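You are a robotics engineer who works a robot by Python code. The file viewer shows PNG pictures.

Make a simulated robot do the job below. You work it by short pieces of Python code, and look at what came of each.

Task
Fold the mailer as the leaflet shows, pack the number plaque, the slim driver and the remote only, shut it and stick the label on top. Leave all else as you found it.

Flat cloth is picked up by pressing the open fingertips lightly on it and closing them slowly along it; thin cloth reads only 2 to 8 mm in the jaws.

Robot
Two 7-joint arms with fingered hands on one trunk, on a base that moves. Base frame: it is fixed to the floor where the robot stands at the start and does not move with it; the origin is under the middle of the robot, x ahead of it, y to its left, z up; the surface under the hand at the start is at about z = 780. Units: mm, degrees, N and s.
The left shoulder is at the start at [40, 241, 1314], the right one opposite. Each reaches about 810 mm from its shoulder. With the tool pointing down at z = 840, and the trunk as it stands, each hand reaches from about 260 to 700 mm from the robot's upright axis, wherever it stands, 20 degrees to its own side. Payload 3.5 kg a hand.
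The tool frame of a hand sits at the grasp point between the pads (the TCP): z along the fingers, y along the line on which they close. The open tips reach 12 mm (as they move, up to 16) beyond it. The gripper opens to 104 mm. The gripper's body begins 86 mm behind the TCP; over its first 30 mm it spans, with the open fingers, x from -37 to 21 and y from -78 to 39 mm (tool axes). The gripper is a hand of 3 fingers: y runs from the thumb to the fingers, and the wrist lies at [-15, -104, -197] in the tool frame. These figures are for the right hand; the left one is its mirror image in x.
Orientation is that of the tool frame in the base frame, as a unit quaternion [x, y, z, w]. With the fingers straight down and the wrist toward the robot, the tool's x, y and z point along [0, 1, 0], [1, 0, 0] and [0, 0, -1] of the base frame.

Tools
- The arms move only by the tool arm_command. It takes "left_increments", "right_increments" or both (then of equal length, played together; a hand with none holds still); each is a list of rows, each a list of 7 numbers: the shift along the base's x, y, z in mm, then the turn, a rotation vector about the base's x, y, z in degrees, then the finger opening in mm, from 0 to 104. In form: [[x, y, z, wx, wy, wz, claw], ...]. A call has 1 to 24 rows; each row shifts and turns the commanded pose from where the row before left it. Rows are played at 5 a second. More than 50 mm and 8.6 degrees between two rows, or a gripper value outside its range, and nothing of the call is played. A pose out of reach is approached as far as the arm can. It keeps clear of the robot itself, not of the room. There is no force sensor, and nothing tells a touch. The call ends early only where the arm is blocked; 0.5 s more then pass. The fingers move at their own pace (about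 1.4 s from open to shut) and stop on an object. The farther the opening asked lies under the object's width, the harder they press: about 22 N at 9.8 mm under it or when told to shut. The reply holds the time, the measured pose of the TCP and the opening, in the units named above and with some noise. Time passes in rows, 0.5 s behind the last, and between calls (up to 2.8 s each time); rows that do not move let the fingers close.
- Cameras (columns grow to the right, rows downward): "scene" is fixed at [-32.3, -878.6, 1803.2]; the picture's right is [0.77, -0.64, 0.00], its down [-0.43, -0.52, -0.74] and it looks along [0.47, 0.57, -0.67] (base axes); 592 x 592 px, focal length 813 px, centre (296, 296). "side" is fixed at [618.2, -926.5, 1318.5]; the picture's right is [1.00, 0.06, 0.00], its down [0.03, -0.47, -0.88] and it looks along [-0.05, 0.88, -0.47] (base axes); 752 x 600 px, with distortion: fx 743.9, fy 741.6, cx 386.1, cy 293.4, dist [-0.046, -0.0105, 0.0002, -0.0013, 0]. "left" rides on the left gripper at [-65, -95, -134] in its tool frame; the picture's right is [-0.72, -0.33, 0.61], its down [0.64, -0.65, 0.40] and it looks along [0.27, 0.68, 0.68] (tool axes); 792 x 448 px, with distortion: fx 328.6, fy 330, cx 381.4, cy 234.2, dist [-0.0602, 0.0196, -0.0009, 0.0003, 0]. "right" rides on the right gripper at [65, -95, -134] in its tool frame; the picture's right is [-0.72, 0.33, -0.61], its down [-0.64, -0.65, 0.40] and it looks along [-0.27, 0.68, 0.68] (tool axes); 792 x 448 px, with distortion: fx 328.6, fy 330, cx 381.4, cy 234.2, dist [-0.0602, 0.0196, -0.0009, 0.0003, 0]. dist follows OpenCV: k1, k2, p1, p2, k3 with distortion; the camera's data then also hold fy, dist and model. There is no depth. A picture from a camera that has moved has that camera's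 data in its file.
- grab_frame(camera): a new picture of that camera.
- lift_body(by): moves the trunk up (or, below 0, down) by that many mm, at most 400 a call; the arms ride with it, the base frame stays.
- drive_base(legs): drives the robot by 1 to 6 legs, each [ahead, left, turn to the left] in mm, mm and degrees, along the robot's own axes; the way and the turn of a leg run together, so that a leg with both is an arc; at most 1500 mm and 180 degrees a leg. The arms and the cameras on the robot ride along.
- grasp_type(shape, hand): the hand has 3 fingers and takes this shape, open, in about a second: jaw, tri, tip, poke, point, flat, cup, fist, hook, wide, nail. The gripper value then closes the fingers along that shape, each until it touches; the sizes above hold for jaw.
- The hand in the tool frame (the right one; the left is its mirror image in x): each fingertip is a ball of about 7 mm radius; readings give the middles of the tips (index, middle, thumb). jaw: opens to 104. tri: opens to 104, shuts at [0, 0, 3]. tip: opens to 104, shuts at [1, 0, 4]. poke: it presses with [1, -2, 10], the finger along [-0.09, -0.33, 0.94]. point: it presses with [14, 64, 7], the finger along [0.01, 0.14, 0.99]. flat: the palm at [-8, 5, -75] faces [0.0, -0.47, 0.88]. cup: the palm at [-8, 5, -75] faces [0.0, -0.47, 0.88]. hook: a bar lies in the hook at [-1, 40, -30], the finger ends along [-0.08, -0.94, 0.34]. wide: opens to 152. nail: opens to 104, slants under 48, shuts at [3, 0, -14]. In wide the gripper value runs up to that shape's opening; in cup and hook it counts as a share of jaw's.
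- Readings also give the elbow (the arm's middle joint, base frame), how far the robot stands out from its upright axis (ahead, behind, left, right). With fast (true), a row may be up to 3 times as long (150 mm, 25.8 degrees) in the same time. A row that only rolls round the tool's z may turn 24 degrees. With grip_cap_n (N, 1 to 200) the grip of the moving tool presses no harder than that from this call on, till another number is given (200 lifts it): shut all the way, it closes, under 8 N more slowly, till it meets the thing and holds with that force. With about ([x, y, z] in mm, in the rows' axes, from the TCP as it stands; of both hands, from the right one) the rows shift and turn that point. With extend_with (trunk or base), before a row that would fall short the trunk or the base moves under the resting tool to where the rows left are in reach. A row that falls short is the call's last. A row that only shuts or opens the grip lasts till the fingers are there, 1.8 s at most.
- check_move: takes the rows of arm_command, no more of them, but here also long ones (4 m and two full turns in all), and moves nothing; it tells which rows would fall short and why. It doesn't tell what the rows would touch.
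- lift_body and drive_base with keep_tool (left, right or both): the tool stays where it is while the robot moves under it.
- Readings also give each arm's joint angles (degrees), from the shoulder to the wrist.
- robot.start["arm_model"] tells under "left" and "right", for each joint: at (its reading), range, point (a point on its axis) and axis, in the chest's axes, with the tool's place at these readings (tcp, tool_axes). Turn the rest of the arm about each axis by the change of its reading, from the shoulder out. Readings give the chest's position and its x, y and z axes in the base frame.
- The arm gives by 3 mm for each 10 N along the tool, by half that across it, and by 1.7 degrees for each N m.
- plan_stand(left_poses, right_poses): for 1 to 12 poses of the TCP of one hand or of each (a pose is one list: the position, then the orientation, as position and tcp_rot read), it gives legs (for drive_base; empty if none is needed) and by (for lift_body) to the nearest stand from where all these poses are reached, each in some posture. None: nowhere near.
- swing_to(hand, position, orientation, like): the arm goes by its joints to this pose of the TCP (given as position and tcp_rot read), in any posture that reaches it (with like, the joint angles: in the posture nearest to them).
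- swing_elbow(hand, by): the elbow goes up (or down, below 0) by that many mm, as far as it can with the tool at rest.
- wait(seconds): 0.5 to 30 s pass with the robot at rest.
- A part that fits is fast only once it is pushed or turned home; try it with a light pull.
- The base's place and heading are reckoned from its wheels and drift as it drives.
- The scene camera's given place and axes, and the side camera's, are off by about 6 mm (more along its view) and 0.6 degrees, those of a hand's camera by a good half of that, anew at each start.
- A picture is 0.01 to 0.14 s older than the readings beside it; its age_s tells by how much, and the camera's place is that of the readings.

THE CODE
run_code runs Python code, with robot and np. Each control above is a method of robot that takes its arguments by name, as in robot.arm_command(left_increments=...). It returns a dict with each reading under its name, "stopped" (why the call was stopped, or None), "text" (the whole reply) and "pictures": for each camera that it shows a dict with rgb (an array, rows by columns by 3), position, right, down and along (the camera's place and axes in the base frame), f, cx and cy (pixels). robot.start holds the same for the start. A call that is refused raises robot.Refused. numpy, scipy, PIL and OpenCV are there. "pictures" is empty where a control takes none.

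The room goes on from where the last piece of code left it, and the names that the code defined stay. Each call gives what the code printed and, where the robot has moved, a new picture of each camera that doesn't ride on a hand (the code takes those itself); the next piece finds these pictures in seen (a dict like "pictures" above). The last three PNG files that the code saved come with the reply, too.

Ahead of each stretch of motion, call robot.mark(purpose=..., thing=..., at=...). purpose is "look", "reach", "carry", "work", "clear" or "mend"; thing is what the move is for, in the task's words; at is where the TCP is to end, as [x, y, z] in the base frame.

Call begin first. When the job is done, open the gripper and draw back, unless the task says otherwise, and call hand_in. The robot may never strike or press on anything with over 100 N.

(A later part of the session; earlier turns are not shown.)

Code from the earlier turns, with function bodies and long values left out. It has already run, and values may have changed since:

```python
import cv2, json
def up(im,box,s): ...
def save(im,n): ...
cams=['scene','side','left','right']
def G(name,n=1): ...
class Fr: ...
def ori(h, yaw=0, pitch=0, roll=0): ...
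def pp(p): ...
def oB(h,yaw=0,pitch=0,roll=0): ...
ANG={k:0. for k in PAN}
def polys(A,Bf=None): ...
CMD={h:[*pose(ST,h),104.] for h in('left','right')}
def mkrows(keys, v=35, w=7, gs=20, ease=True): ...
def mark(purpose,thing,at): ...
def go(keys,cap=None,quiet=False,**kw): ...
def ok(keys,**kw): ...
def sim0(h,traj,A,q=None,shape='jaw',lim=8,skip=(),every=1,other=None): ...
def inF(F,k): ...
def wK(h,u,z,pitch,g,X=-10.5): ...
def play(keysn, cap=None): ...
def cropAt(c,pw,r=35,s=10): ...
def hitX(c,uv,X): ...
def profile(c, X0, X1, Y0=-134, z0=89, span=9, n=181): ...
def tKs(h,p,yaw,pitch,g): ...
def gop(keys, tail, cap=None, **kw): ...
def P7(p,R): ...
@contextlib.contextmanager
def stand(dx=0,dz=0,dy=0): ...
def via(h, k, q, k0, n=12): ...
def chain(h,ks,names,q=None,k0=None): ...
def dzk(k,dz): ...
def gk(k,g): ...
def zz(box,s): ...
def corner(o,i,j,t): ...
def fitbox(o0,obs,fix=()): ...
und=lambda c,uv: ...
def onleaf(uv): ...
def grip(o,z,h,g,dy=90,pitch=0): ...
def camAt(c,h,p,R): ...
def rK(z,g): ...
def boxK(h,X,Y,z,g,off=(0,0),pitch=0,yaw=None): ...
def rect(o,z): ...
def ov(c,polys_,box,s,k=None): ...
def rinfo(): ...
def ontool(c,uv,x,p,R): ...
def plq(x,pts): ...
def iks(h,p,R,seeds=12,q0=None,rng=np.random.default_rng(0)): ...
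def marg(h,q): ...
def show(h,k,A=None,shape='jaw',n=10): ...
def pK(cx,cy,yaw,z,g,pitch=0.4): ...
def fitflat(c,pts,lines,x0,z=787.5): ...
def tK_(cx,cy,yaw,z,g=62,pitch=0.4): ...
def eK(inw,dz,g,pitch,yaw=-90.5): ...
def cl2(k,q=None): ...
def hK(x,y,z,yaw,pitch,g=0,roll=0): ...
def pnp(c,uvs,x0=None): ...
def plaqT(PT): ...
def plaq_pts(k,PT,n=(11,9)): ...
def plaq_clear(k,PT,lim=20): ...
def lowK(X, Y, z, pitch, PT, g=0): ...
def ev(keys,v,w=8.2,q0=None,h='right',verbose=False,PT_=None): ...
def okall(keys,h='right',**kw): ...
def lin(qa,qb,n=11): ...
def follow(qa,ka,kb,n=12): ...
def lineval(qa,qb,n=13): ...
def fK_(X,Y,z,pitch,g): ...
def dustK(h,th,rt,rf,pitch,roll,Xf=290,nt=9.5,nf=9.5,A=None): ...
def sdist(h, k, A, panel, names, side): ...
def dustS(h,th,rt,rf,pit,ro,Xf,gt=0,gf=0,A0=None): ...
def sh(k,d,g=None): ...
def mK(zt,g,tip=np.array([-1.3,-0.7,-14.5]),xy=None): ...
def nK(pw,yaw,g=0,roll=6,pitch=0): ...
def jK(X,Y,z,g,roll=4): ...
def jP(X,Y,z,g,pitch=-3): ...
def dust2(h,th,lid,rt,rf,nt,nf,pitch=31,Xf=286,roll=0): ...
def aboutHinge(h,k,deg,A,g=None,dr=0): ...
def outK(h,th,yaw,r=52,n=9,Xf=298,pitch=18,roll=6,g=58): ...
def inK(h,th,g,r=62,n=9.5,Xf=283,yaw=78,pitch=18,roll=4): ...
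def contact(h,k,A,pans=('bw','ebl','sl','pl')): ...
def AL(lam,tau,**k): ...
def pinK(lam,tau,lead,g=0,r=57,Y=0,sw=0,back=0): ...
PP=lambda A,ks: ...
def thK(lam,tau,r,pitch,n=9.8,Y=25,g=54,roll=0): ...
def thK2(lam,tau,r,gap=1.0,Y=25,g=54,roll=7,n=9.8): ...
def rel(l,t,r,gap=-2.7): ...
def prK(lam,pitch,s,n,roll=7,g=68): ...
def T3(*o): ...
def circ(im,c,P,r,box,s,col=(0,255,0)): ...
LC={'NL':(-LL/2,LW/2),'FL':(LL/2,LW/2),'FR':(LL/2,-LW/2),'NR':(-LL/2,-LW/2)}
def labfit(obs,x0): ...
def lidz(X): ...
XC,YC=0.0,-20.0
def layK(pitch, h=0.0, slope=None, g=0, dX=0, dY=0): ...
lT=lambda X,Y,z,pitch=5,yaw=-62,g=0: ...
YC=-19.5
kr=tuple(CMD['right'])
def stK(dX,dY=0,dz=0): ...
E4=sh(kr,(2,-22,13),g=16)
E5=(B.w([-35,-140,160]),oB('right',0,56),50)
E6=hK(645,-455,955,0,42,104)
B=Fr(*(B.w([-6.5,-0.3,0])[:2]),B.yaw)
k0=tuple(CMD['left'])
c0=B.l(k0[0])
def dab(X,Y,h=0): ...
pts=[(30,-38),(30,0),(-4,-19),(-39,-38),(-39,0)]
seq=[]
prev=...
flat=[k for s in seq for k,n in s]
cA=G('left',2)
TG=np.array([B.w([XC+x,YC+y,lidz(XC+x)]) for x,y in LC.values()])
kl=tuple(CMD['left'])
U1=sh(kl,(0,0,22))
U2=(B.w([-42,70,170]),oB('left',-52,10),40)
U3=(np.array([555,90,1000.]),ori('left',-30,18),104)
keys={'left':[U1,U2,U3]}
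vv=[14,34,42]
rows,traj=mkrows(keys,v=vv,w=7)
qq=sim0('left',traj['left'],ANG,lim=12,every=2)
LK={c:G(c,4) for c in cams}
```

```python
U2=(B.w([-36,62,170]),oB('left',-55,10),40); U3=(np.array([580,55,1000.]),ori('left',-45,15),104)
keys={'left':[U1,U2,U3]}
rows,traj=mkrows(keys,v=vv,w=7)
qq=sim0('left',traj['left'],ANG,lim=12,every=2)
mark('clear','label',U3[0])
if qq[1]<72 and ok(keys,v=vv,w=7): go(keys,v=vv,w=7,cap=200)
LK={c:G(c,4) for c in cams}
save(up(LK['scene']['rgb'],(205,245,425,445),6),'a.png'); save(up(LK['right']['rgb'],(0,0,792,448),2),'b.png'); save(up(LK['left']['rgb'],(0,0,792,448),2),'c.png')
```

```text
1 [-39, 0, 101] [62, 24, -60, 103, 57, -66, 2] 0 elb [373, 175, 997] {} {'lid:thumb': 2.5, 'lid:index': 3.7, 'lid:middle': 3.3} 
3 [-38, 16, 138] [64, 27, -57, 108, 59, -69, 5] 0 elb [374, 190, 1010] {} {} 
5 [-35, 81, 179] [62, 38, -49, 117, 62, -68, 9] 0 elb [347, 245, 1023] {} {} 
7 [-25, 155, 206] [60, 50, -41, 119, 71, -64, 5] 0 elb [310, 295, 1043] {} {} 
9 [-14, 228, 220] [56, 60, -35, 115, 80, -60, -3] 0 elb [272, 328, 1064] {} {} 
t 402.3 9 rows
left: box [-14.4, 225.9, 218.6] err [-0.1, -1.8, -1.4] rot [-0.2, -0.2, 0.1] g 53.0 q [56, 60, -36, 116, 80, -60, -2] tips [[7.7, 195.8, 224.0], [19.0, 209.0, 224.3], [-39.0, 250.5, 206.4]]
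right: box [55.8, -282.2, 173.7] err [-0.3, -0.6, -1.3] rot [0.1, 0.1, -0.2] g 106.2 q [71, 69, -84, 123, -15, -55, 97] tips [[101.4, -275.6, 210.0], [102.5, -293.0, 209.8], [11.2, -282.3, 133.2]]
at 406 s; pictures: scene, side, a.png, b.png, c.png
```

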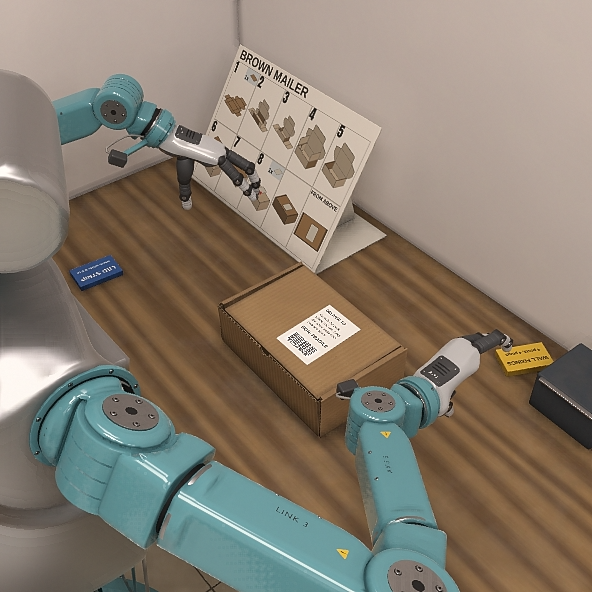

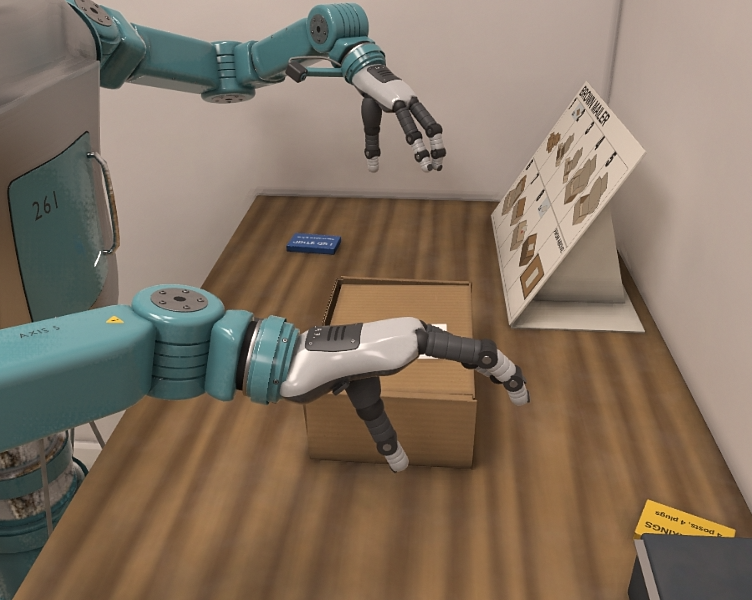

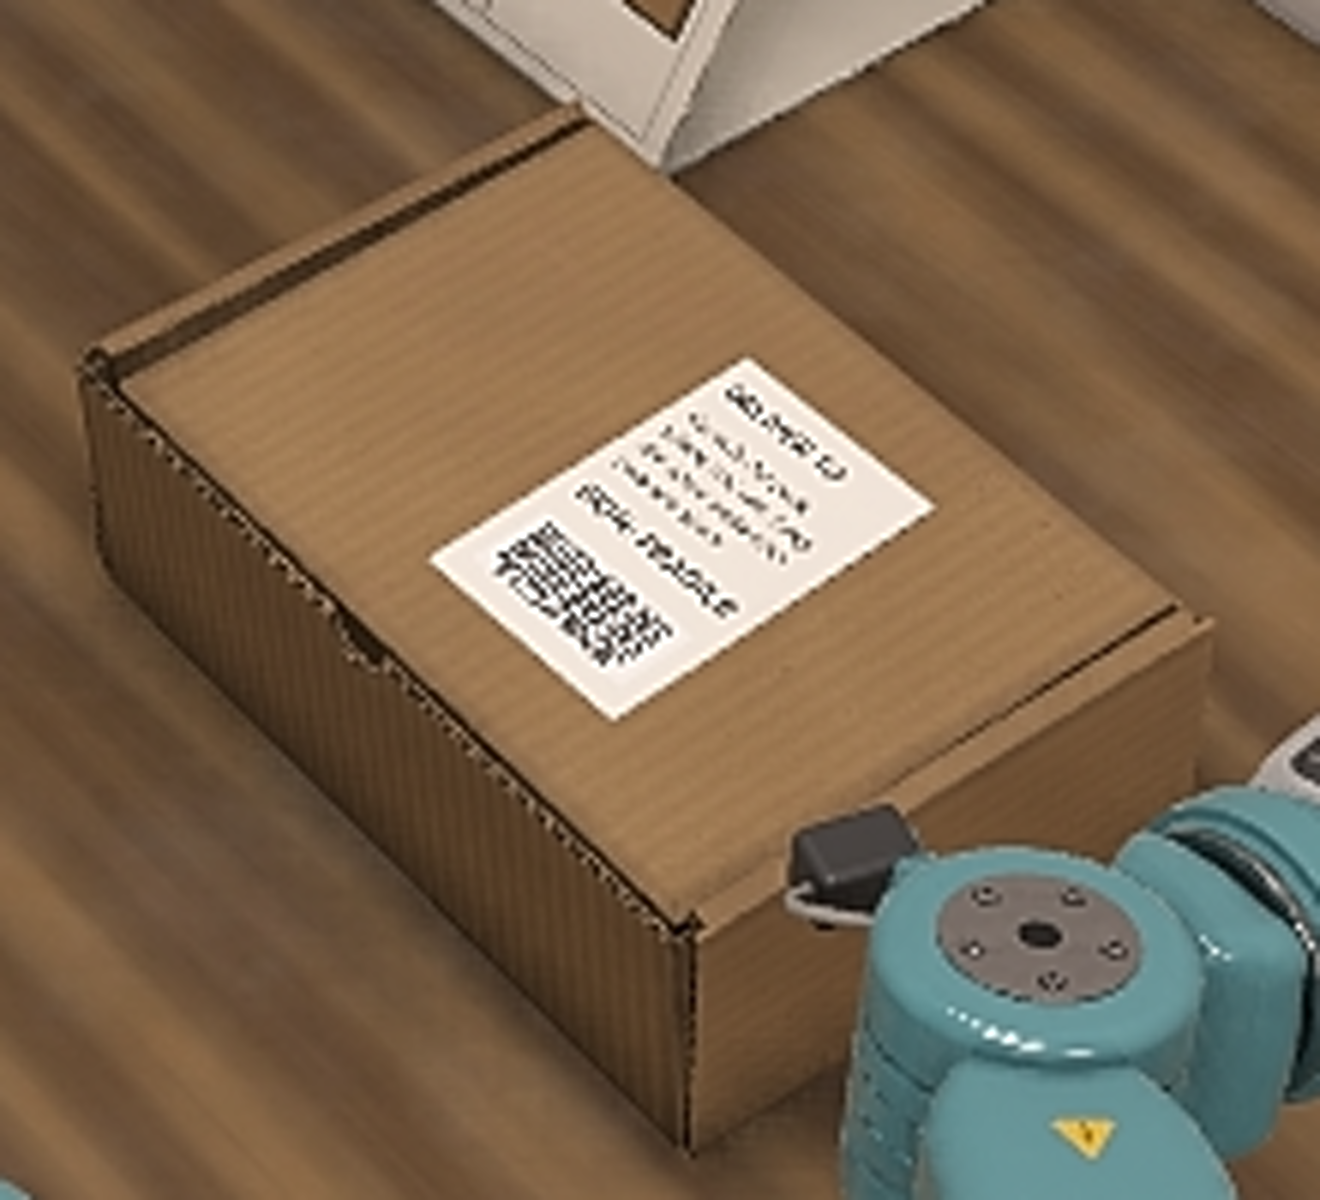

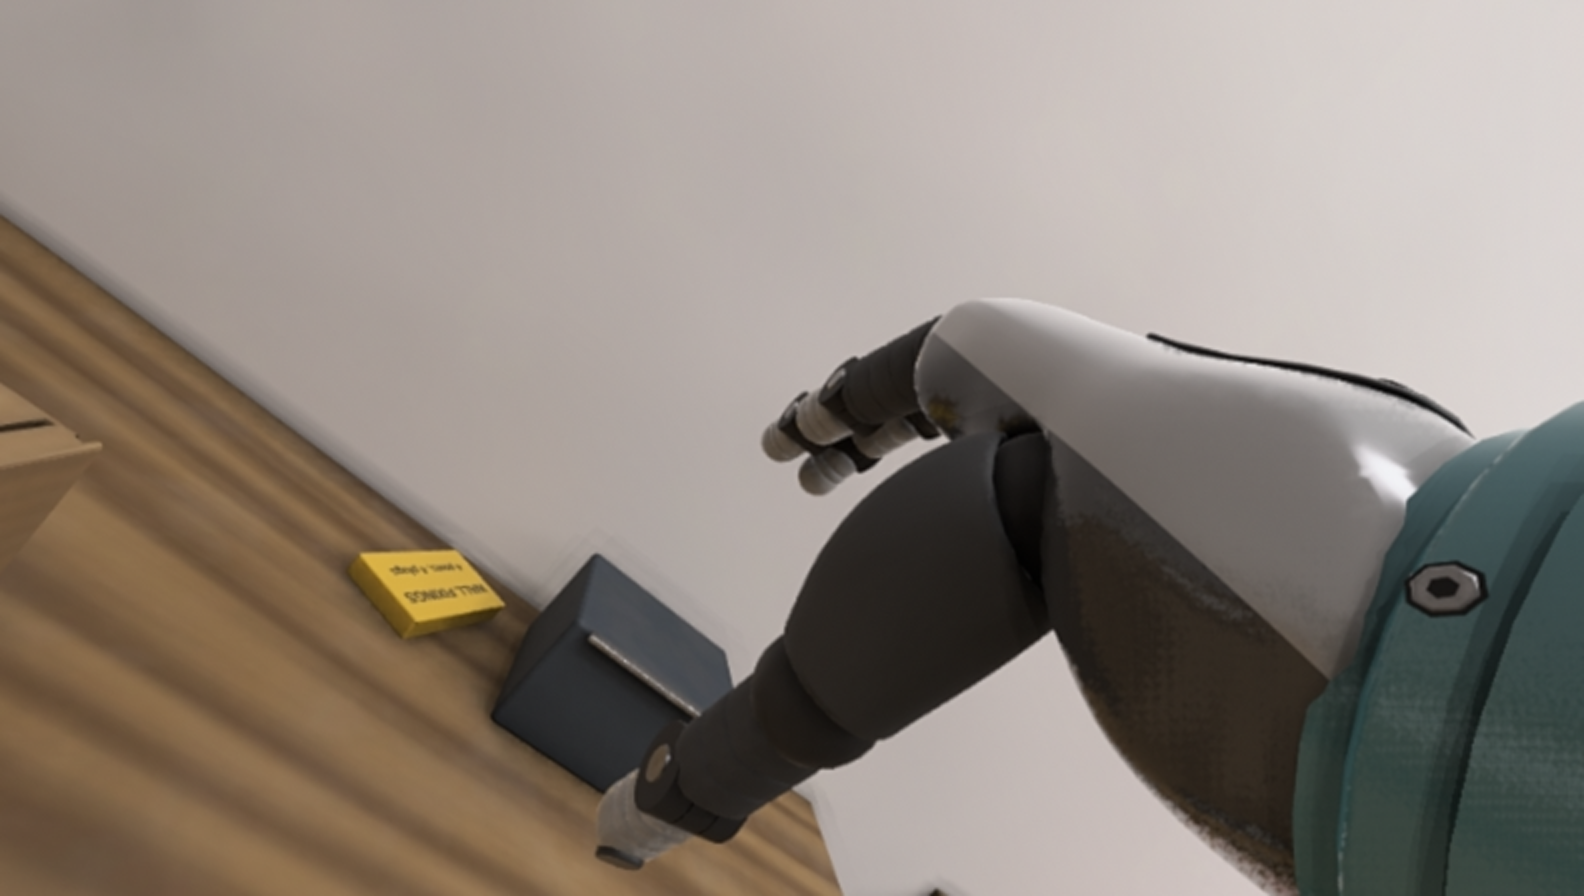

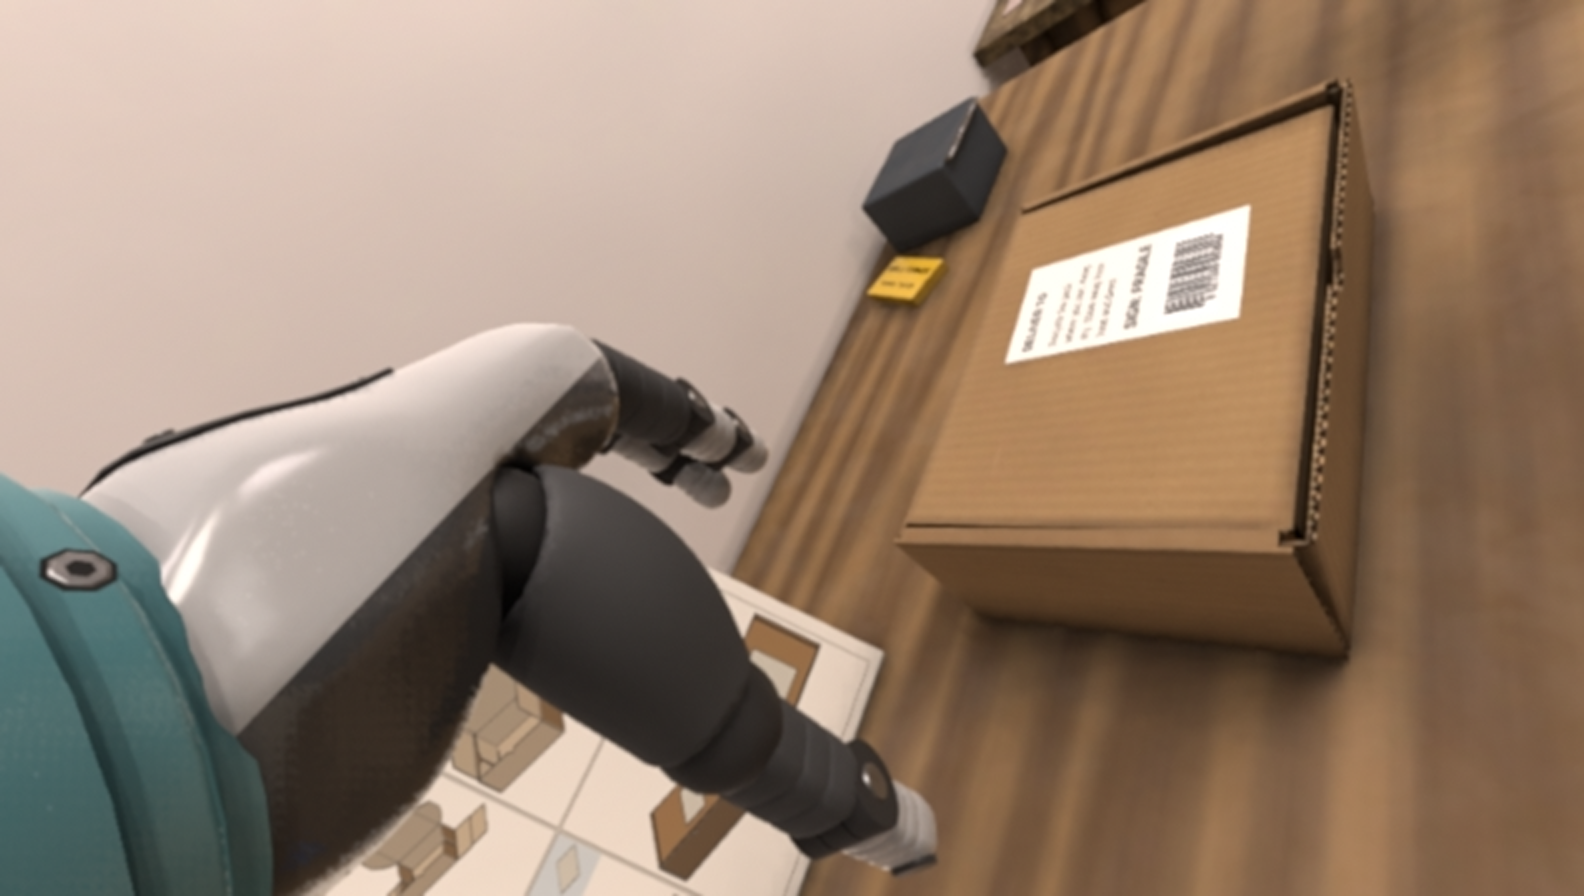

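```python
S0s=robot.start['pictures']['scene']['rgb']; S1s=LK['scene']['rgb']
save(np.hstack([up(S0s,(0,30,592,500),1.5 if False else 2)[:, :],up(S1s,(0,30,592,500),2)])[::1, ::1],'a.png')
def shift(cam,box):
    a=cv2.cvtColor(np.uint8(robot.start['pictures'][cam]['rgb']),cv2.COLOR_RGB2GRAY); b=cv2.cvtColor(np.uint8(LK[cam]['rgb']),cv2.COLOR_RGB2GRAY)
    x0,y0,x1,y1=box; t=a[y0:y1,x0:x1]; X0,Y0=max(0,x0-10),max(0,y0-10); r=cv2.matchTemplate(b[Y0:y1+10,X0:x1+10],t,cv2.TM_CCOEFF_NORMED); _,m,_,l=cv2.minMaxLoc(r); return (l[0]+X0-x0,l[1]+Y0-y0),round(m,2)
print('blue',shift('scene',(72,254,125,292)),'yellow',shift('side',(632,497,740,535)),'leaflet',shift('scene',(290,110,380,200)),'dispenser',shift('scene',(527,400,560,435)))
Zc=zz((205,245,425,445),6); Zl=zz((0,0,792,448),2)
obs=[('scene','FL',Zc(747,357)),('scene','FR',Zc(936,507)),('scene','NR',Zc(615,722)),('scene','NL',Zc(428,559)),('left','FL',Zl(1005,364)),('left','FR',Zl(1032,269)),('left','NR',Zl(1251,206)),('left','NL',Zl(1240,318))]
labfit(obs,np.r_[B.w([0,-20,90]),0,0,0.]);
```

```text
blue ((0, 0), 1.0) yellow ((0, 0), 1.0) leaflet ((0, 0), 0.93) dispenser ((6, -10), 0.66)
centre [591.6, -193.1, 868.4] box [-0.1, -20.3, 88.4] yaw,pitch,roll [0.6, -3.1, -0.4] res [0.8, 1.0, 0.6, 0.5, 0.1, 0.8, 0.5, 0.6]
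at 406 s; pictures: none, as the robot has not moved
```

```python
box=(490,330,592,460)
save(np.hstack([up(S0s,box,6),up(S1s,box,6)]),'b.png')
box=(600,490,752,600)
save(np.hstack([up(robot.start['pictures']['side']['rgb'],box,4),up(LK['side']['rgb'],box,4)]),'c.png')
save(np.hstack([np.uint8(S0s),np.uint8(S1s)]),'a.png')
```

```text
at 406 s; pictures: b.png, c.png, a.png
```

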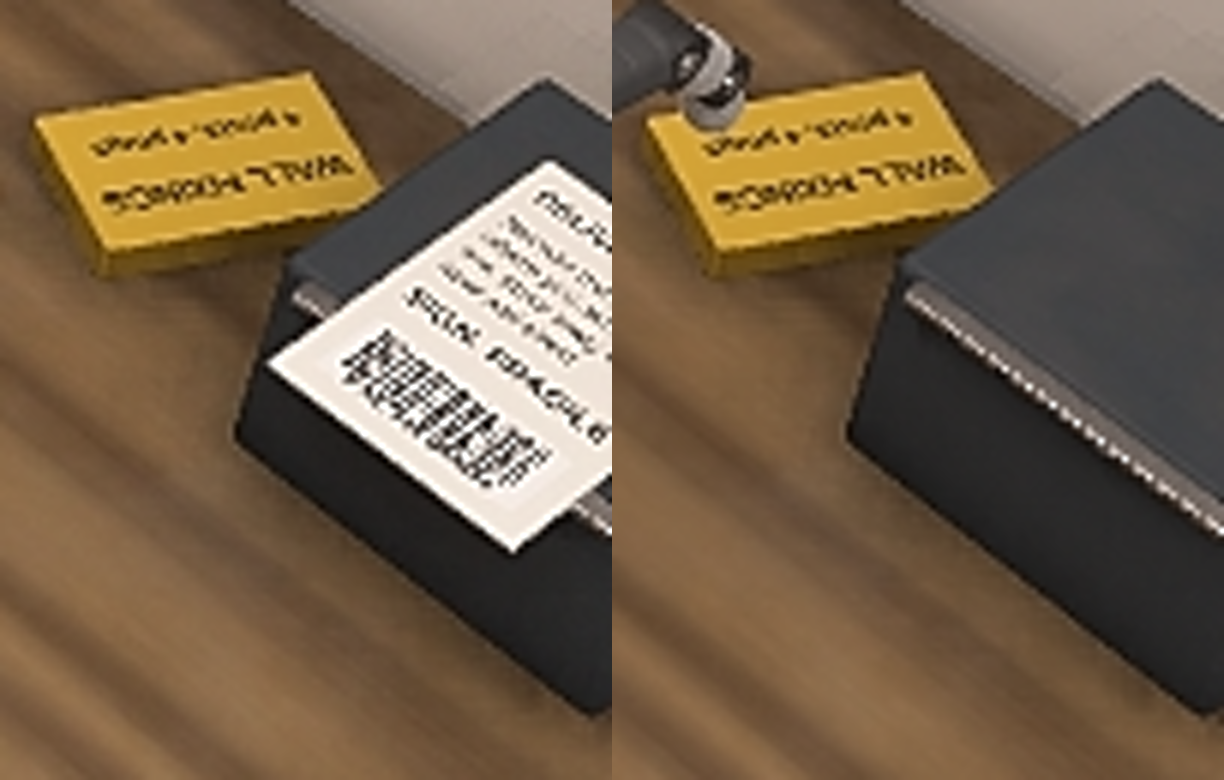

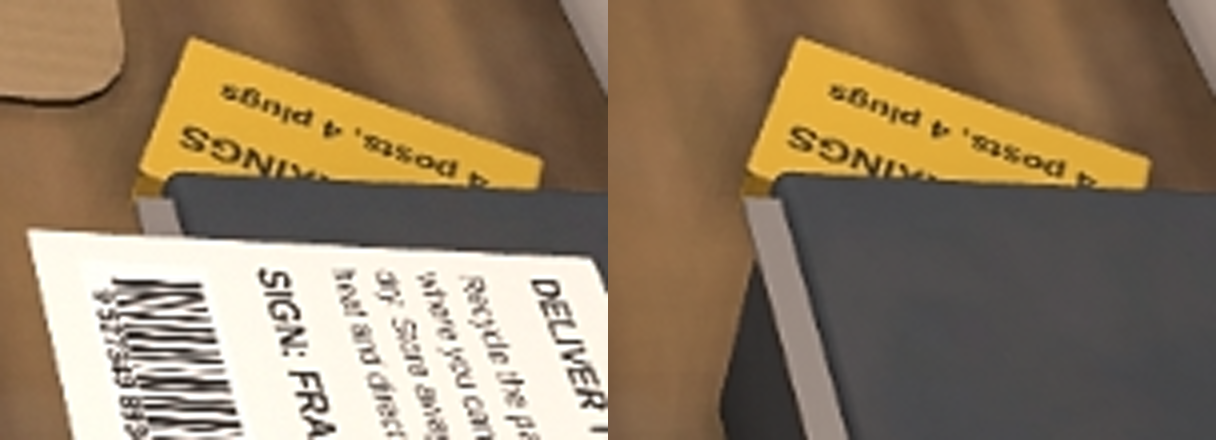

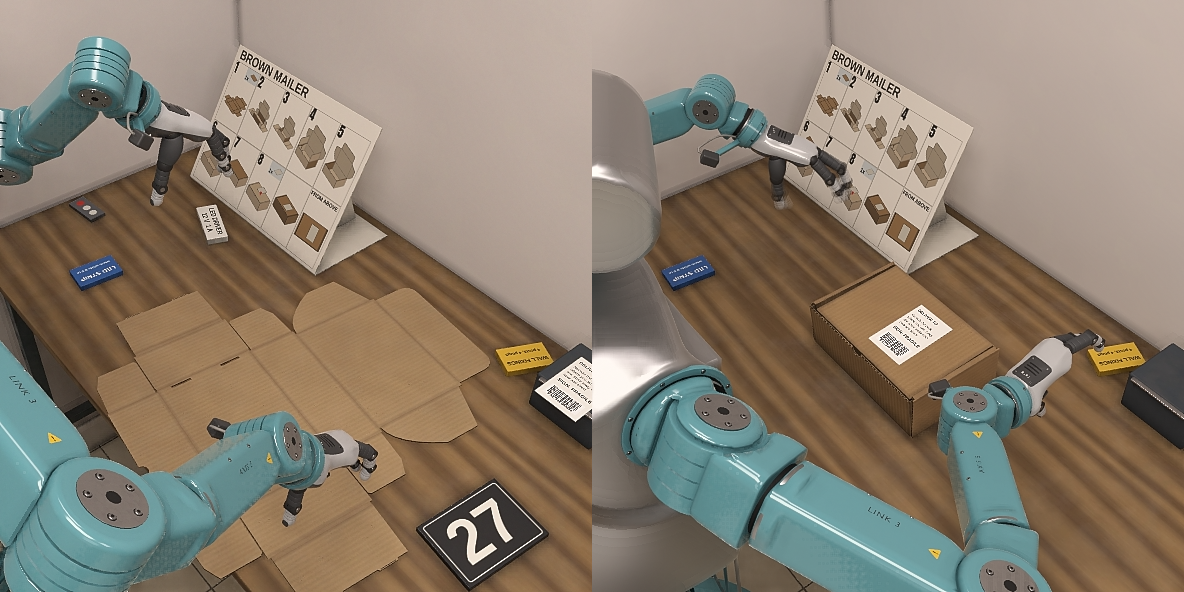

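Request:
hand_in()

```text
Handed in.
```

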